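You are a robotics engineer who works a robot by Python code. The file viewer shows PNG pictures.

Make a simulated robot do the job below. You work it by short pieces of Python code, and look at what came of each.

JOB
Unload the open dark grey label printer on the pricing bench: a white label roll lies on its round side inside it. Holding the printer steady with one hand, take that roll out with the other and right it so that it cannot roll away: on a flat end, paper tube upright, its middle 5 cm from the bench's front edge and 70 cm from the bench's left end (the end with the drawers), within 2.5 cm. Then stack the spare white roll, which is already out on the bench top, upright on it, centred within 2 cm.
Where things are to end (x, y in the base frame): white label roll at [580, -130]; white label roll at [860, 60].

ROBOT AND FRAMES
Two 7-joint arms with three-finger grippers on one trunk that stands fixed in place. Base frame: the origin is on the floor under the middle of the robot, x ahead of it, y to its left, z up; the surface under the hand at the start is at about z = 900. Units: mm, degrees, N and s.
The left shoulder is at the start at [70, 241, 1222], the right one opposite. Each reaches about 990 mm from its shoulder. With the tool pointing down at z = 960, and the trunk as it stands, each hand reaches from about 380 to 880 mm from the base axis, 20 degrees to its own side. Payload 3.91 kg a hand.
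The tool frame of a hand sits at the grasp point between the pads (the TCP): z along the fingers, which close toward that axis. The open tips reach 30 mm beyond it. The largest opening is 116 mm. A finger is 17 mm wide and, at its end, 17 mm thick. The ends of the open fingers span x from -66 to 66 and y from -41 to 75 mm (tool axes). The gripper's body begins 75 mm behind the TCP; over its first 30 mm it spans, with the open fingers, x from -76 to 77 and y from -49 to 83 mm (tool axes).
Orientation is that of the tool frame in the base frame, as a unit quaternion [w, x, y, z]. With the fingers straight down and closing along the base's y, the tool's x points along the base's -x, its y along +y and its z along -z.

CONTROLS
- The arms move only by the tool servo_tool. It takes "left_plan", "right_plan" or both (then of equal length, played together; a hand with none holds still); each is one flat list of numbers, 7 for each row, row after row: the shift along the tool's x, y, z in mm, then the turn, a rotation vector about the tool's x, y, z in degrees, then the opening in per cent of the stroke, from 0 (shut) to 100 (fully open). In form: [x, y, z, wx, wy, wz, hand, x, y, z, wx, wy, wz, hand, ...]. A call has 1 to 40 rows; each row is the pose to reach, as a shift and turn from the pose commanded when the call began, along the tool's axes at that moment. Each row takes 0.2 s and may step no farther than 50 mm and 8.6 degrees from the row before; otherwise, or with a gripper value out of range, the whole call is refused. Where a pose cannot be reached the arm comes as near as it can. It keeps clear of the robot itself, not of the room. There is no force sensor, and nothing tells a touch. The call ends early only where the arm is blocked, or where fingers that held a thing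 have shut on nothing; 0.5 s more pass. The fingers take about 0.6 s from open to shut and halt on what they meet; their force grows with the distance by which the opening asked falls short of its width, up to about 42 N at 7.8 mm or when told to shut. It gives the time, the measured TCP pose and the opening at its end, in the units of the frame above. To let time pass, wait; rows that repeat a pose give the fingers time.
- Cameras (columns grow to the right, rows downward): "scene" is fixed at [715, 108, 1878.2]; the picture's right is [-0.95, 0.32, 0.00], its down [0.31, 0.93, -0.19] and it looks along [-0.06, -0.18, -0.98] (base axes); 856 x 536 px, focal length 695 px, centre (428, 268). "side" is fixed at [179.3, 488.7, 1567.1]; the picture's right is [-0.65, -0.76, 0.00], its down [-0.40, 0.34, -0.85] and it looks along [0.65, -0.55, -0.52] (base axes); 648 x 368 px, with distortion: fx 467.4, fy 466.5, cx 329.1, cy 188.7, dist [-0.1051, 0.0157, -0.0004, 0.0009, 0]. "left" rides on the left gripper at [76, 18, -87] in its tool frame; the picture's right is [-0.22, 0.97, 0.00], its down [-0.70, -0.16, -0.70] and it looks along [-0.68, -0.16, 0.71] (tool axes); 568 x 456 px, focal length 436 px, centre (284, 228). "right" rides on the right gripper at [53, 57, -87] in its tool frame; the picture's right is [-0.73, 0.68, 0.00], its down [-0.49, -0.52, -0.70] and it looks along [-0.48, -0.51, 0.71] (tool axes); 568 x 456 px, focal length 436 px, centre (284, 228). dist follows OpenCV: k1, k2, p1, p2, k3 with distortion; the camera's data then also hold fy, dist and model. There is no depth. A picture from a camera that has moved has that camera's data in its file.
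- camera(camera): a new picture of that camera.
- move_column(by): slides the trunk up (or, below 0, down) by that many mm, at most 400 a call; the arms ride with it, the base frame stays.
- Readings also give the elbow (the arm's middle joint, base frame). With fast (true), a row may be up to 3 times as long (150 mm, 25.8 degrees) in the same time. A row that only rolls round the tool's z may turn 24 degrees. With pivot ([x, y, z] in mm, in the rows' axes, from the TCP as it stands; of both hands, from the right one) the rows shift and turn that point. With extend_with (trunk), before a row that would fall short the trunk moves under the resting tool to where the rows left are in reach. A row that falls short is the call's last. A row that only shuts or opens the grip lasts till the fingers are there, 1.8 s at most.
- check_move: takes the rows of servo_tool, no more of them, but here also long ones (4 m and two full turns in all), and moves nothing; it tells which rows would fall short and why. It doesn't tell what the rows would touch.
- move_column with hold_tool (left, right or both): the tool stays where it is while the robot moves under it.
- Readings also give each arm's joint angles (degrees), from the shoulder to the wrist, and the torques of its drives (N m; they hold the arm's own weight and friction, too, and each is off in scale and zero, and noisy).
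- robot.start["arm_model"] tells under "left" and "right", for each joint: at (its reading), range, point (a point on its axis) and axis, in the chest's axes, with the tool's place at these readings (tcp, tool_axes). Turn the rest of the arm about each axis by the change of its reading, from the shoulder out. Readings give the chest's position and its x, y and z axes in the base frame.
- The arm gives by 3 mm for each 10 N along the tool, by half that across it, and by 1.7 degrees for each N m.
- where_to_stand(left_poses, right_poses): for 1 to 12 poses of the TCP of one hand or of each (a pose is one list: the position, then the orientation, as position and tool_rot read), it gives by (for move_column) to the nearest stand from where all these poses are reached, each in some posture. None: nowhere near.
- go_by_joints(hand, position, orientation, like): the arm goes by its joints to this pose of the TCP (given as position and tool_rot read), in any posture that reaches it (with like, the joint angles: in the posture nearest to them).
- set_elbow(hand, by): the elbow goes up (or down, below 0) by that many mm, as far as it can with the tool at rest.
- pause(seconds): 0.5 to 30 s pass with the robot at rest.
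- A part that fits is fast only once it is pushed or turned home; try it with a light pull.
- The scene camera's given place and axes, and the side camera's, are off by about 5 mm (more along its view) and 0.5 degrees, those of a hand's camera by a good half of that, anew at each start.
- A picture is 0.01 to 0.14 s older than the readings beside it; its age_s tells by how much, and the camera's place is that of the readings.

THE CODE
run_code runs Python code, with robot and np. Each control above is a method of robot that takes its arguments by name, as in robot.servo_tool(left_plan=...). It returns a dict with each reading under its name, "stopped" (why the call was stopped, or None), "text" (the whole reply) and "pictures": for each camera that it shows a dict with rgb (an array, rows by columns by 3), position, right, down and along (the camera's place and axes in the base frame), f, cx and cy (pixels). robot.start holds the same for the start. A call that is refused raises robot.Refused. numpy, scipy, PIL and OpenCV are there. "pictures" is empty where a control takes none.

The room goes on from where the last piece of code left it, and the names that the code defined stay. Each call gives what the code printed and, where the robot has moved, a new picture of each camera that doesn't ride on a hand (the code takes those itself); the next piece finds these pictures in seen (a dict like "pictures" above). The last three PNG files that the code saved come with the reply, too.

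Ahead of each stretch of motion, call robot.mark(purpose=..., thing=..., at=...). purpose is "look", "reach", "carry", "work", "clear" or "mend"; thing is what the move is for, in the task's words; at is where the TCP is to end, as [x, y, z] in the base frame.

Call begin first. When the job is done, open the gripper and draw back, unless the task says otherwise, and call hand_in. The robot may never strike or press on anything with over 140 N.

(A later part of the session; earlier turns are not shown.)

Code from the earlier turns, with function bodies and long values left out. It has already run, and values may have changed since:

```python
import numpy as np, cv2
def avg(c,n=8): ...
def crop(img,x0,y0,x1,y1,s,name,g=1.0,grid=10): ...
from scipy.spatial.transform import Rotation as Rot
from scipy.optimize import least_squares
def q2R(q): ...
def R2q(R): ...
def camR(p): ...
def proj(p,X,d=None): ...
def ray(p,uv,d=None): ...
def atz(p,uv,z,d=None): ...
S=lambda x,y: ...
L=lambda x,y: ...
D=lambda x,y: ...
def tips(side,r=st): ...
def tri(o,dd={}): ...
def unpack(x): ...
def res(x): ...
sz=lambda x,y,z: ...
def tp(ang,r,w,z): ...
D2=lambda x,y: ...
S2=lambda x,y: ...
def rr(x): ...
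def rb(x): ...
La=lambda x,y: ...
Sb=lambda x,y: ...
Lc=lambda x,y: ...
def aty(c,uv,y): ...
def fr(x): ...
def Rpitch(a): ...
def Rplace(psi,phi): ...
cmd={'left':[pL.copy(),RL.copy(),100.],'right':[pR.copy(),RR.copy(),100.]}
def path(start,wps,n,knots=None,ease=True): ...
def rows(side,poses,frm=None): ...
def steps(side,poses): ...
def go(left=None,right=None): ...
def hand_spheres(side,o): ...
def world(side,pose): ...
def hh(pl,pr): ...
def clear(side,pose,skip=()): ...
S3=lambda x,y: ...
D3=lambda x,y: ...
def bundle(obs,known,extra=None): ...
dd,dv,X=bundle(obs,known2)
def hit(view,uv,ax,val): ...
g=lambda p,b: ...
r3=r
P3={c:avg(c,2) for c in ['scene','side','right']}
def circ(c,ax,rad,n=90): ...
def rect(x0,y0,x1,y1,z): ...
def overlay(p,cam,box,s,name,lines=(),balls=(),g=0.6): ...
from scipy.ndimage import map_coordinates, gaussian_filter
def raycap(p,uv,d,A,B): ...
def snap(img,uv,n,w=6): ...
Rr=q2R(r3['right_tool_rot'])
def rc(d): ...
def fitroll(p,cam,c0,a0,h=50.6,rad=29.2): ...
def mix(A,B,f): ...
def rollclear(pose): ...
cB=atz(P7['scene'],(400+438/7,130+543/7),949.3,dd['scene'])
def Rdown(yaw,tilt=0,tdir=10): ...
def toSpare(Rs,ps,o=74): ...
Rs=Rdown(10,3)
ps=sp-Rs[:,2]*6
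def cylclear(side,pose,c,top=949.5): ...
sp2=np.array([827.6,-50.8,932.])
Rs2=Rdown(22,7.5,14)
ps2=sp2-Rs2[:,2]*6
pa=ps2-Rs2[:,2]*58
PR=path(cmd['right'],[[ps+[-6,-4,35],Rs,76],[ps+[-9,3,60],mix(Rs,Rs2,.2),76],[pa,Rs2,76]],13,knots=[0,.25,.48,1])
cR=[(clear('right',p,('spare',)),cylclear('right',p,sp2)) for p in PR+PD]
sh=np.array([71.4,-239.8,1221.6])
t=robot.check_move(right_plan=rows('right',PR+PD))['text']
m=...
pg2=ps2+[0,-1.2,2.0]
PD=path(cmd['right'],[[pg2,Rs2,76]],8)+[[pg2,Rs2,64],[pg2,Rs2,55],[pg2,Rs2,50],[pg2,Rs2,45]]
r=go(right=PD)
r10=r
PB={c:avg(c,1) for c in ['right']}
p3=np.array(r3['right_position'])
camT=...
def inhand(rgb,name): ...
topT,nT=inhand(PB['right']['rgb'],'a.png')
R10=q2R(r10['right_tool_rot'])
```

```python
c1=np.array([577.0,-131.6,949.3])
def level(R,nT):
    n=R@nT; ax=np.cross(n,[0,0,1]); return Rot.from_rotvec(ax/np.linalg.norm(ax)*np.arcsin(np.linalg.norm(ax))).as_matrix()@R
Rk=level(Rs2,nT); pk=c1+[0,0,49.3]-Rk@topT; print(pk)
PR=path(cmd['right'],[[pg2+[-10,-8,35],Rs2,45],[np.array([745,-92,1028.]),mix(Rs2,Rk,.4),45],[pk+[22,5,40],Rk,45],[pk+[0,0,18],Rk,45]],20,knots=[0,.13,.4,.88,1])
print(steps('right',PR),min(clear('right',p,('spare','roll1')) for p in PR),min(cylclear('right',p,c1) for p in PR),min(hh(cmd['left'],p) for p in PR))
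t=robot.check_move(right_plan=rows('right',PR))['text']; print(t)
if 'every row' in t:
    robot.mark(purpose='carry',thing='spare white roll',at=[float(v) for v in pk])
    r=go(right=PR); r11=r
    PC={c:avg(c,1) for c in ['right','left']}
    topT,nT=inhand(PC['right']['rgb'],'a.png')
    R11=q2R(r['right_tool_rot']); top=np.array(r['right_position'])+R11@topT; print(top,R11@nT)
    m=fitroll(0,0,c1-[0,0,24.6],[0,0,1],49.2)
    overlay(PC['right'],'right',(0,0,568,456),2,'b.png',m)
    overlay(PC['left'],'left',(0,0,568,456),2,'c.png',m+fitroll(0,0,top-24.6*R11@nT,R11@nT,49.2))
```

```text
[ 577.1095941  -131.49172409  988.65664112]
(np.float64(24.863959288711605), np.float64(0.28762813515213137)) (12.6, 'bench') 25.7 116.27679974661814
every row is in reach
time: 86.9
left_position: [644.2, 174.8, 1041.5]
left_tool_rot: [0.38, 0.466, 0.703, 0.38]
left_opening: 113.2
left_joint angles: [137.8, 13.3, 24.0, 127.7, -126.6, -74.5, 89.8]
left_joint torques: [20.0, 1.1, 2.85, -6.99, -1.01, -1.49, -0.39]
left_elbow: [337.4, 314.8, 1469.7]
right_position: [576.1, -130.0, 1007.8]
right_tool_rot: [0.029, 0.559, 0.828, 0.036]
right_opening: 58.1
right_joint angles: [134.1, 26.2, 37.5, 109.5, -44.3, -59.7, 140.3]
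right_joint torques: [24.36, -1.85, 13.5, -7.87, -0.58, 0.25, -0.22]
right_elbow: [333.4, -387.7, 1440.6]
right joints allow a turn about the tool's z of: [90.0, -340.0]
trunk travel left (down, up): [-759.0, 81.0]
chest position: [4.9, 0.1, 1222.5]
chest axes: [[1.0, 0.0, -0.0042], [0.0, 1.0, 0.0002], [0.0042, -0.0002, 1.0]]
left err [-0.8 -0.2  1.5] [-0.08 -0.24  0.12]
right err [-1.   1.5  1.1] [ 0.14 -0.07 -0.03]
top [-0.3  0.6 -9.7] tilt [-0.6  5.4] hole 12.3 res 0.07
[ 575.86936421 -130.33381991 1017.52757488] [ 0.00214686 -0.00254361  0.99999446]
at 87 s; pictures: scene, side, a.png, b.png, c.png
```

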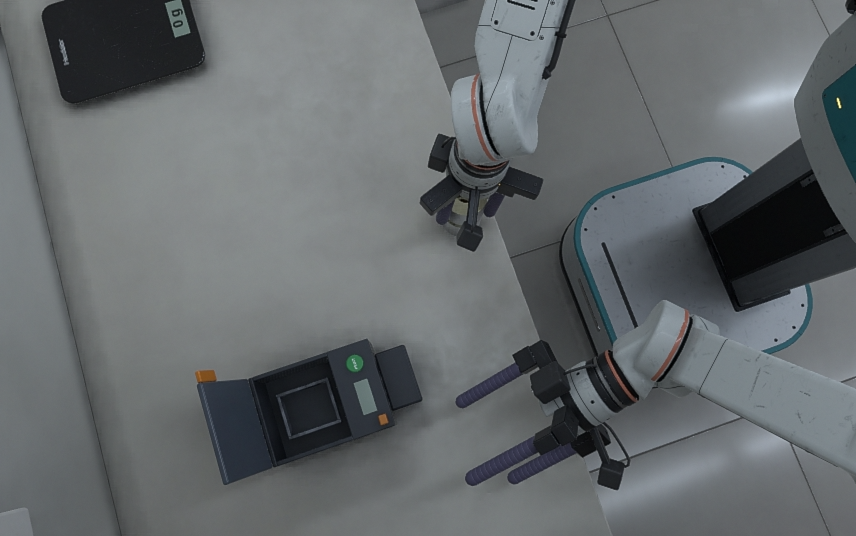

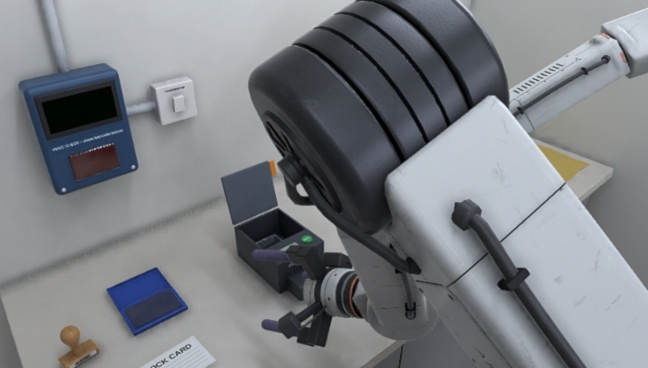

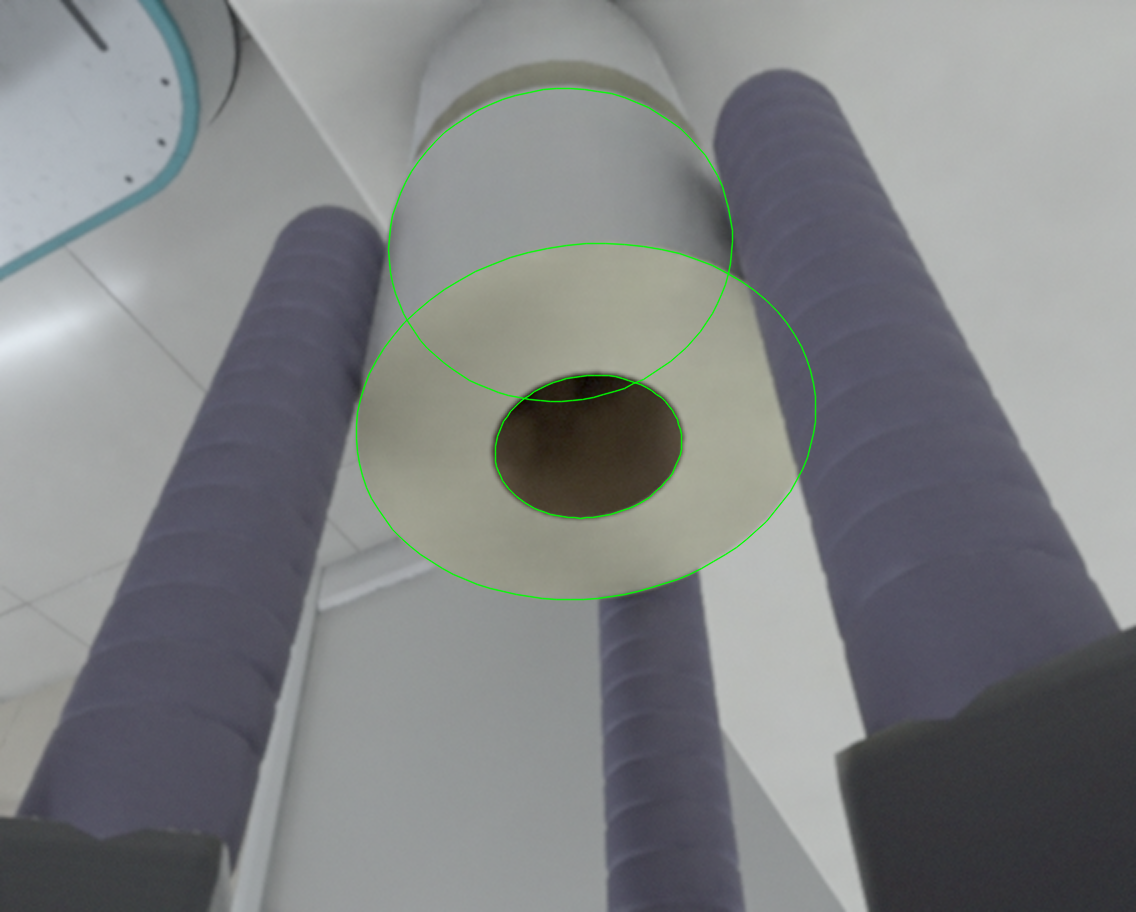

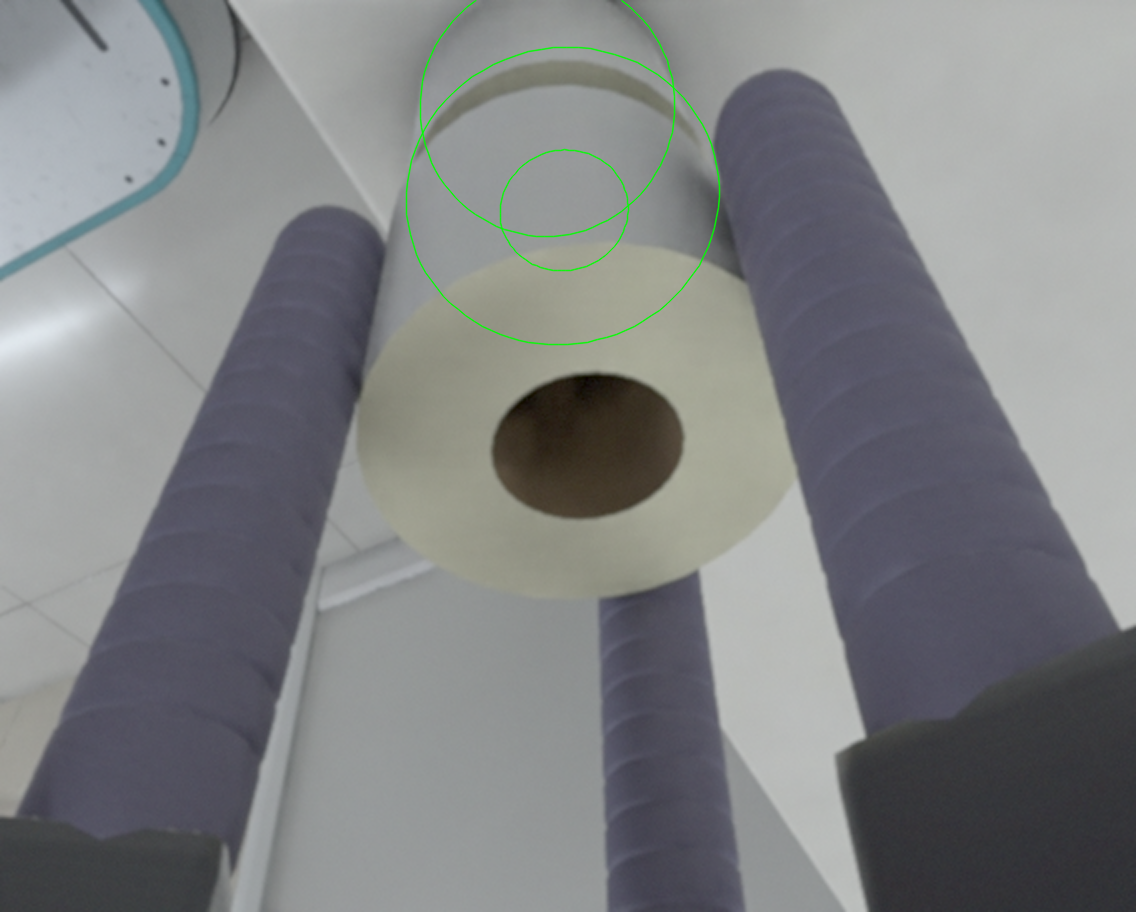

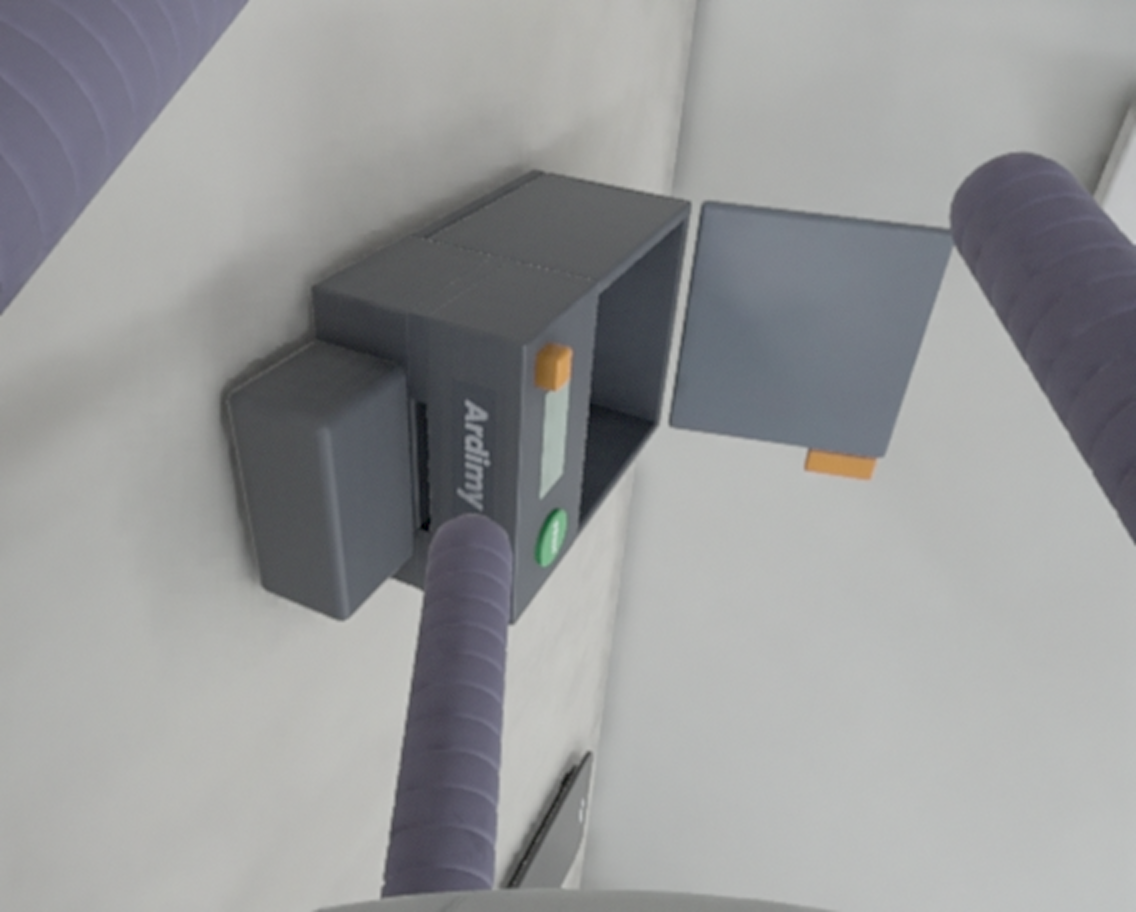

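```python
pk2=cmd['right'][0]+[0,-2.7,-18.0]
robot.mark(purpose='carry',thing='spare white roll',at=[576.,-133.,990.])
r=go(right=path(cmd['right'],[[pk2,Rk,45]],6)); r12=r
PDn={c:avg(c,1) for c in ['right']}
crop(PDn['right']['rgb'],130,0,430,320,3,'a.png',0.7)
if r['stopped'] is None and abs(r['right_position'][2]-990)<2:
    pe=pk2+[0,-110,150]
    robot.mark(purpose='clear',thing='spare white roll',at=[float(v) for v in pe])
    PR=[[pk2,Rk,52],[pk2,Rk,62],[pk2,Rk,82]]+path([pk2,Rk,82],[[pk2+[0,0,40],Rk,100],[pk2+[0,-4,85],Rk,100],[pe,Rk,100]],13,knots=[0,.22,.48,1])
    r=go(right=PR)
    PE={c:avg(c,2) for c in ['scene','right']}
    m=fitroll(0,0,np.array([cB[0],cB[1],925]),[0,0,1],50)[:2]+fitroll(0,0,np.array([cB[0],cB[1],975]),[0,0,1],50)
    overlay(PE['scene'],'scene',(400,130,540,270),7,'b.png',m)
    crop(PE['right']['rgb'],0,0,568,456,2,'c.png',0.7)
```

```text
time: 88.4
left_position: [643.9, 174.7, 1041.7]
left_tool_rot: [0.38, 0.466, 0.703, 0.38]
left_opening: 113.2
left_joint angles: [137.8, 13.3, 24.0, 127.7, -126.6, -74.5, 89.8]
left_joint torques: [19.91, 0.78, 2.72, -7.21, -1.03, -1.49, -0.36]
left_elbow: [337.4, 314.8, 1469.7]
right_position: [576.5, -135.0, 989.5]
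right_tool_rot: [0.03, 0.56, 0.827, 0.036]
right_opening: 58.1
right_joint angles: [132.9, 25.7, 36.2, 109.6, -46.3, -57.2, 140.1]
right_joint torques: [24.4, -1.35, 12.99, -7.18, -0.56, 0.25, -0.37]
right_elbow: [339.6, -384.4, 1436.5]
right joints allow a turn about the tool's z of: [90.0, -340.0]
trunk travel left (down, up): [-759.0, 81.0]
chest position: [4.7, -0.0, 1222.5]
chest axes: [[1.0, 0.0, -0.004], [0.0, 1.0, 0.0002], [0.004, -0.0002, 1.0]]
left err [-1.1 -0.3  1.7] [-0.08 -0.24  0.12]
right err [-0.6 -0.8  0.8] [ 0.09 -0.16 -0.19]
time: 92.9
left_position: [644.2, 174.4, 1041.6]
left_tool_rot: [0.38, 0.466, 0.703, 0.38]
left_opening: 113.2
left_joint angles: [137.8, 13.3, 24.0, 127.7, -126.6, -74.4, 89.7]
left_joint torques: [20.12, 0.66, 2.76, -6.93, -1.02, -1.53, -0.35]
left_elbow: [337.4, 314.8, 1469.7]
right_position: [575.6, -243.4, 1139.1]
right_tool_rot: [0.029, 0.56, 0.827, 0.035]
right_opening: 114.1
right_joint angles: [149.1, 41.4, 35.2, 107.5, -31.3, -81.3, 131.6]
right_joint torques: [20.29, -9.44, 14.5, -9.17, -0.36, 0.14, -0.24]
right_elbow: [240.8, -471.3, 1454.5]
right joints allow a turn about the tool's z of: [100.0, -360.0]
trunk travel left (down, up): [-759.0, 81.0]
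chest position: [4.6, -0.4, 1222.1]
chest axes: [[1.0, 0.0, -0.0039], [0.0, 1.0, 0.0005], [0.0039, -0.0005, 1.0]]
left err [-0.8 -0.6  1.6] [-0.08 -0.24  0.12]
right err [-1.5  0.8  0.4] [ 0.06 -0.   -0.19]
at 93 s; pictures: scene, side, a.png, b.png, c.png
```

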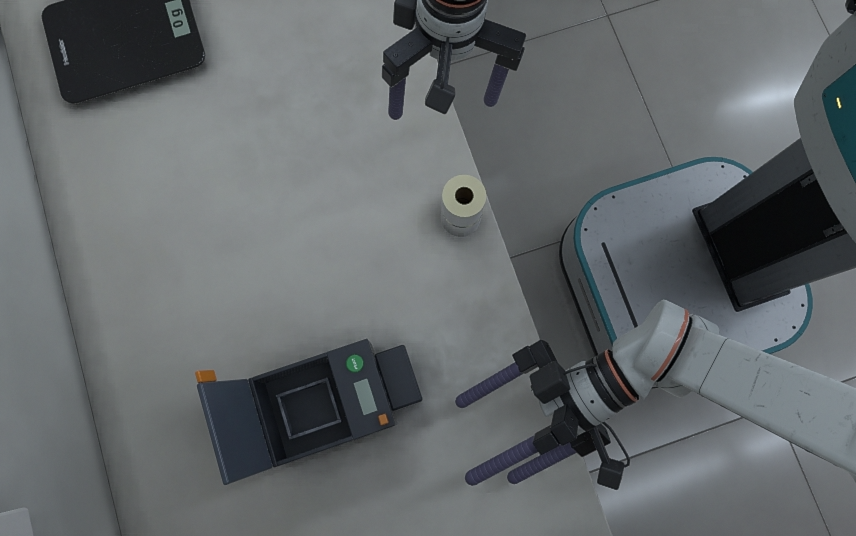

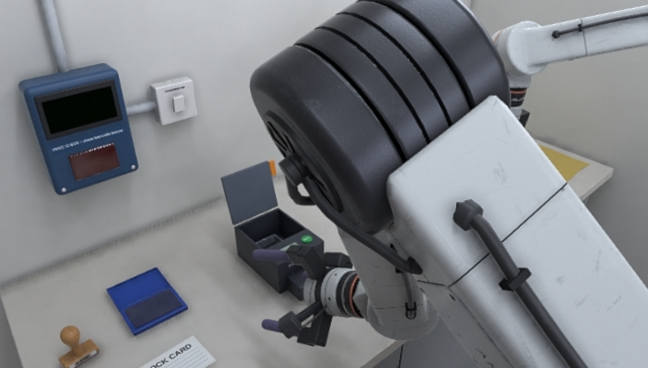

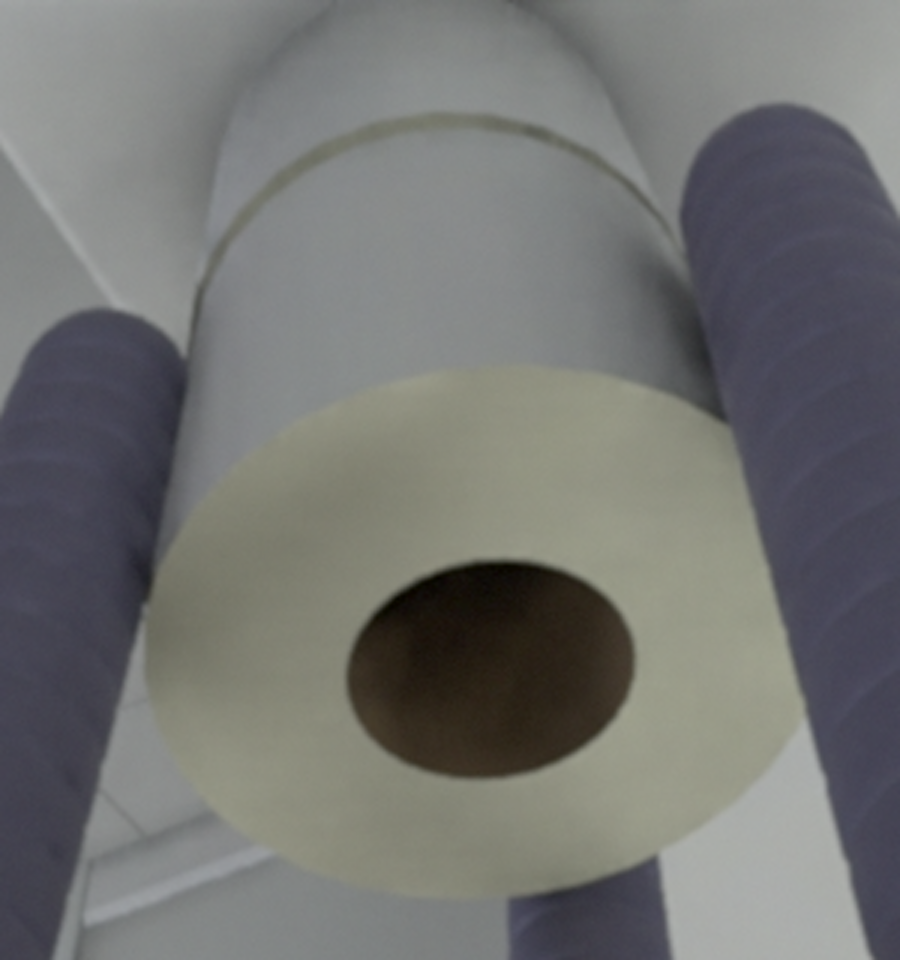

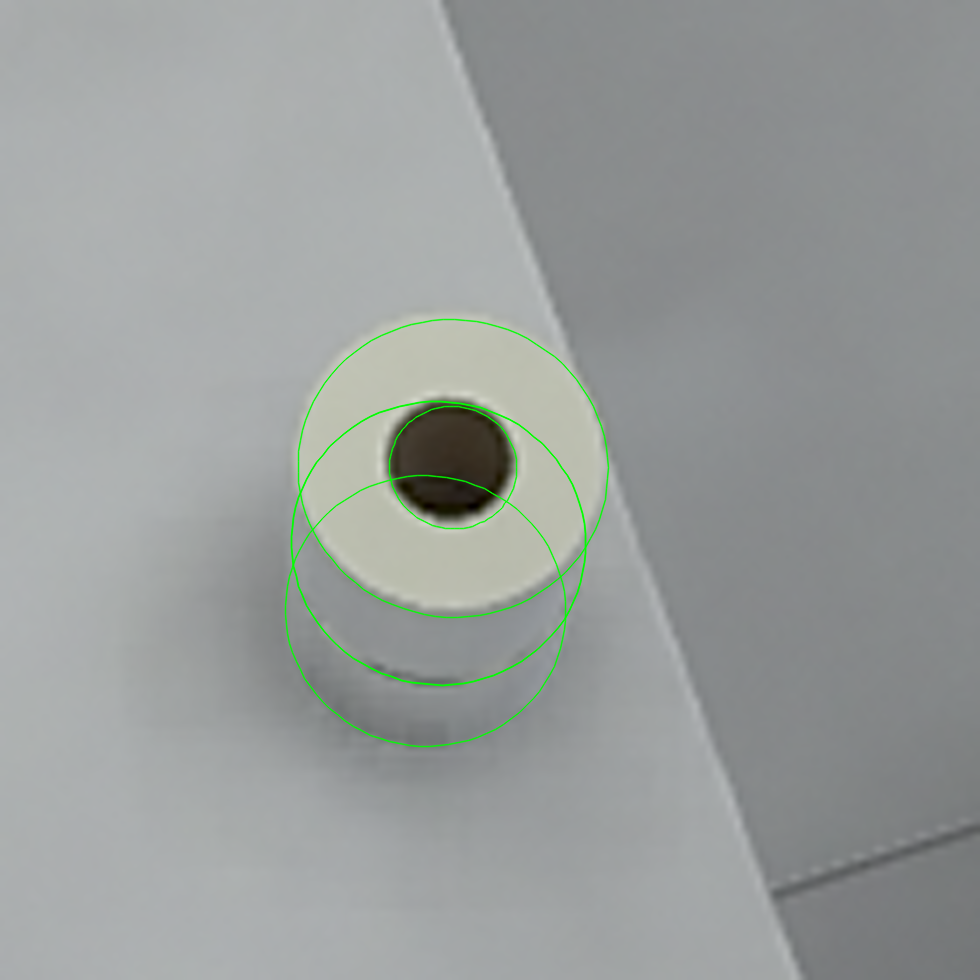

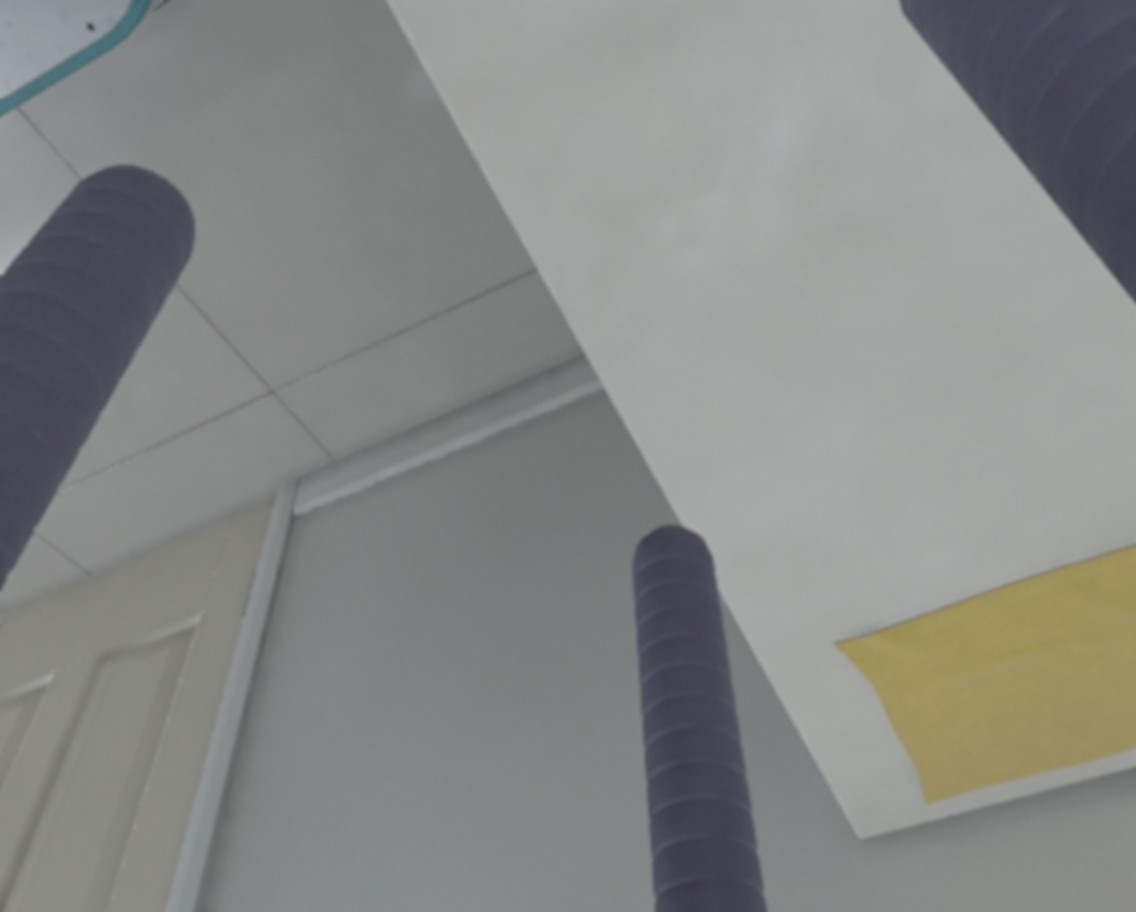

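Request:
hand_in()

```text
Handed in.
```

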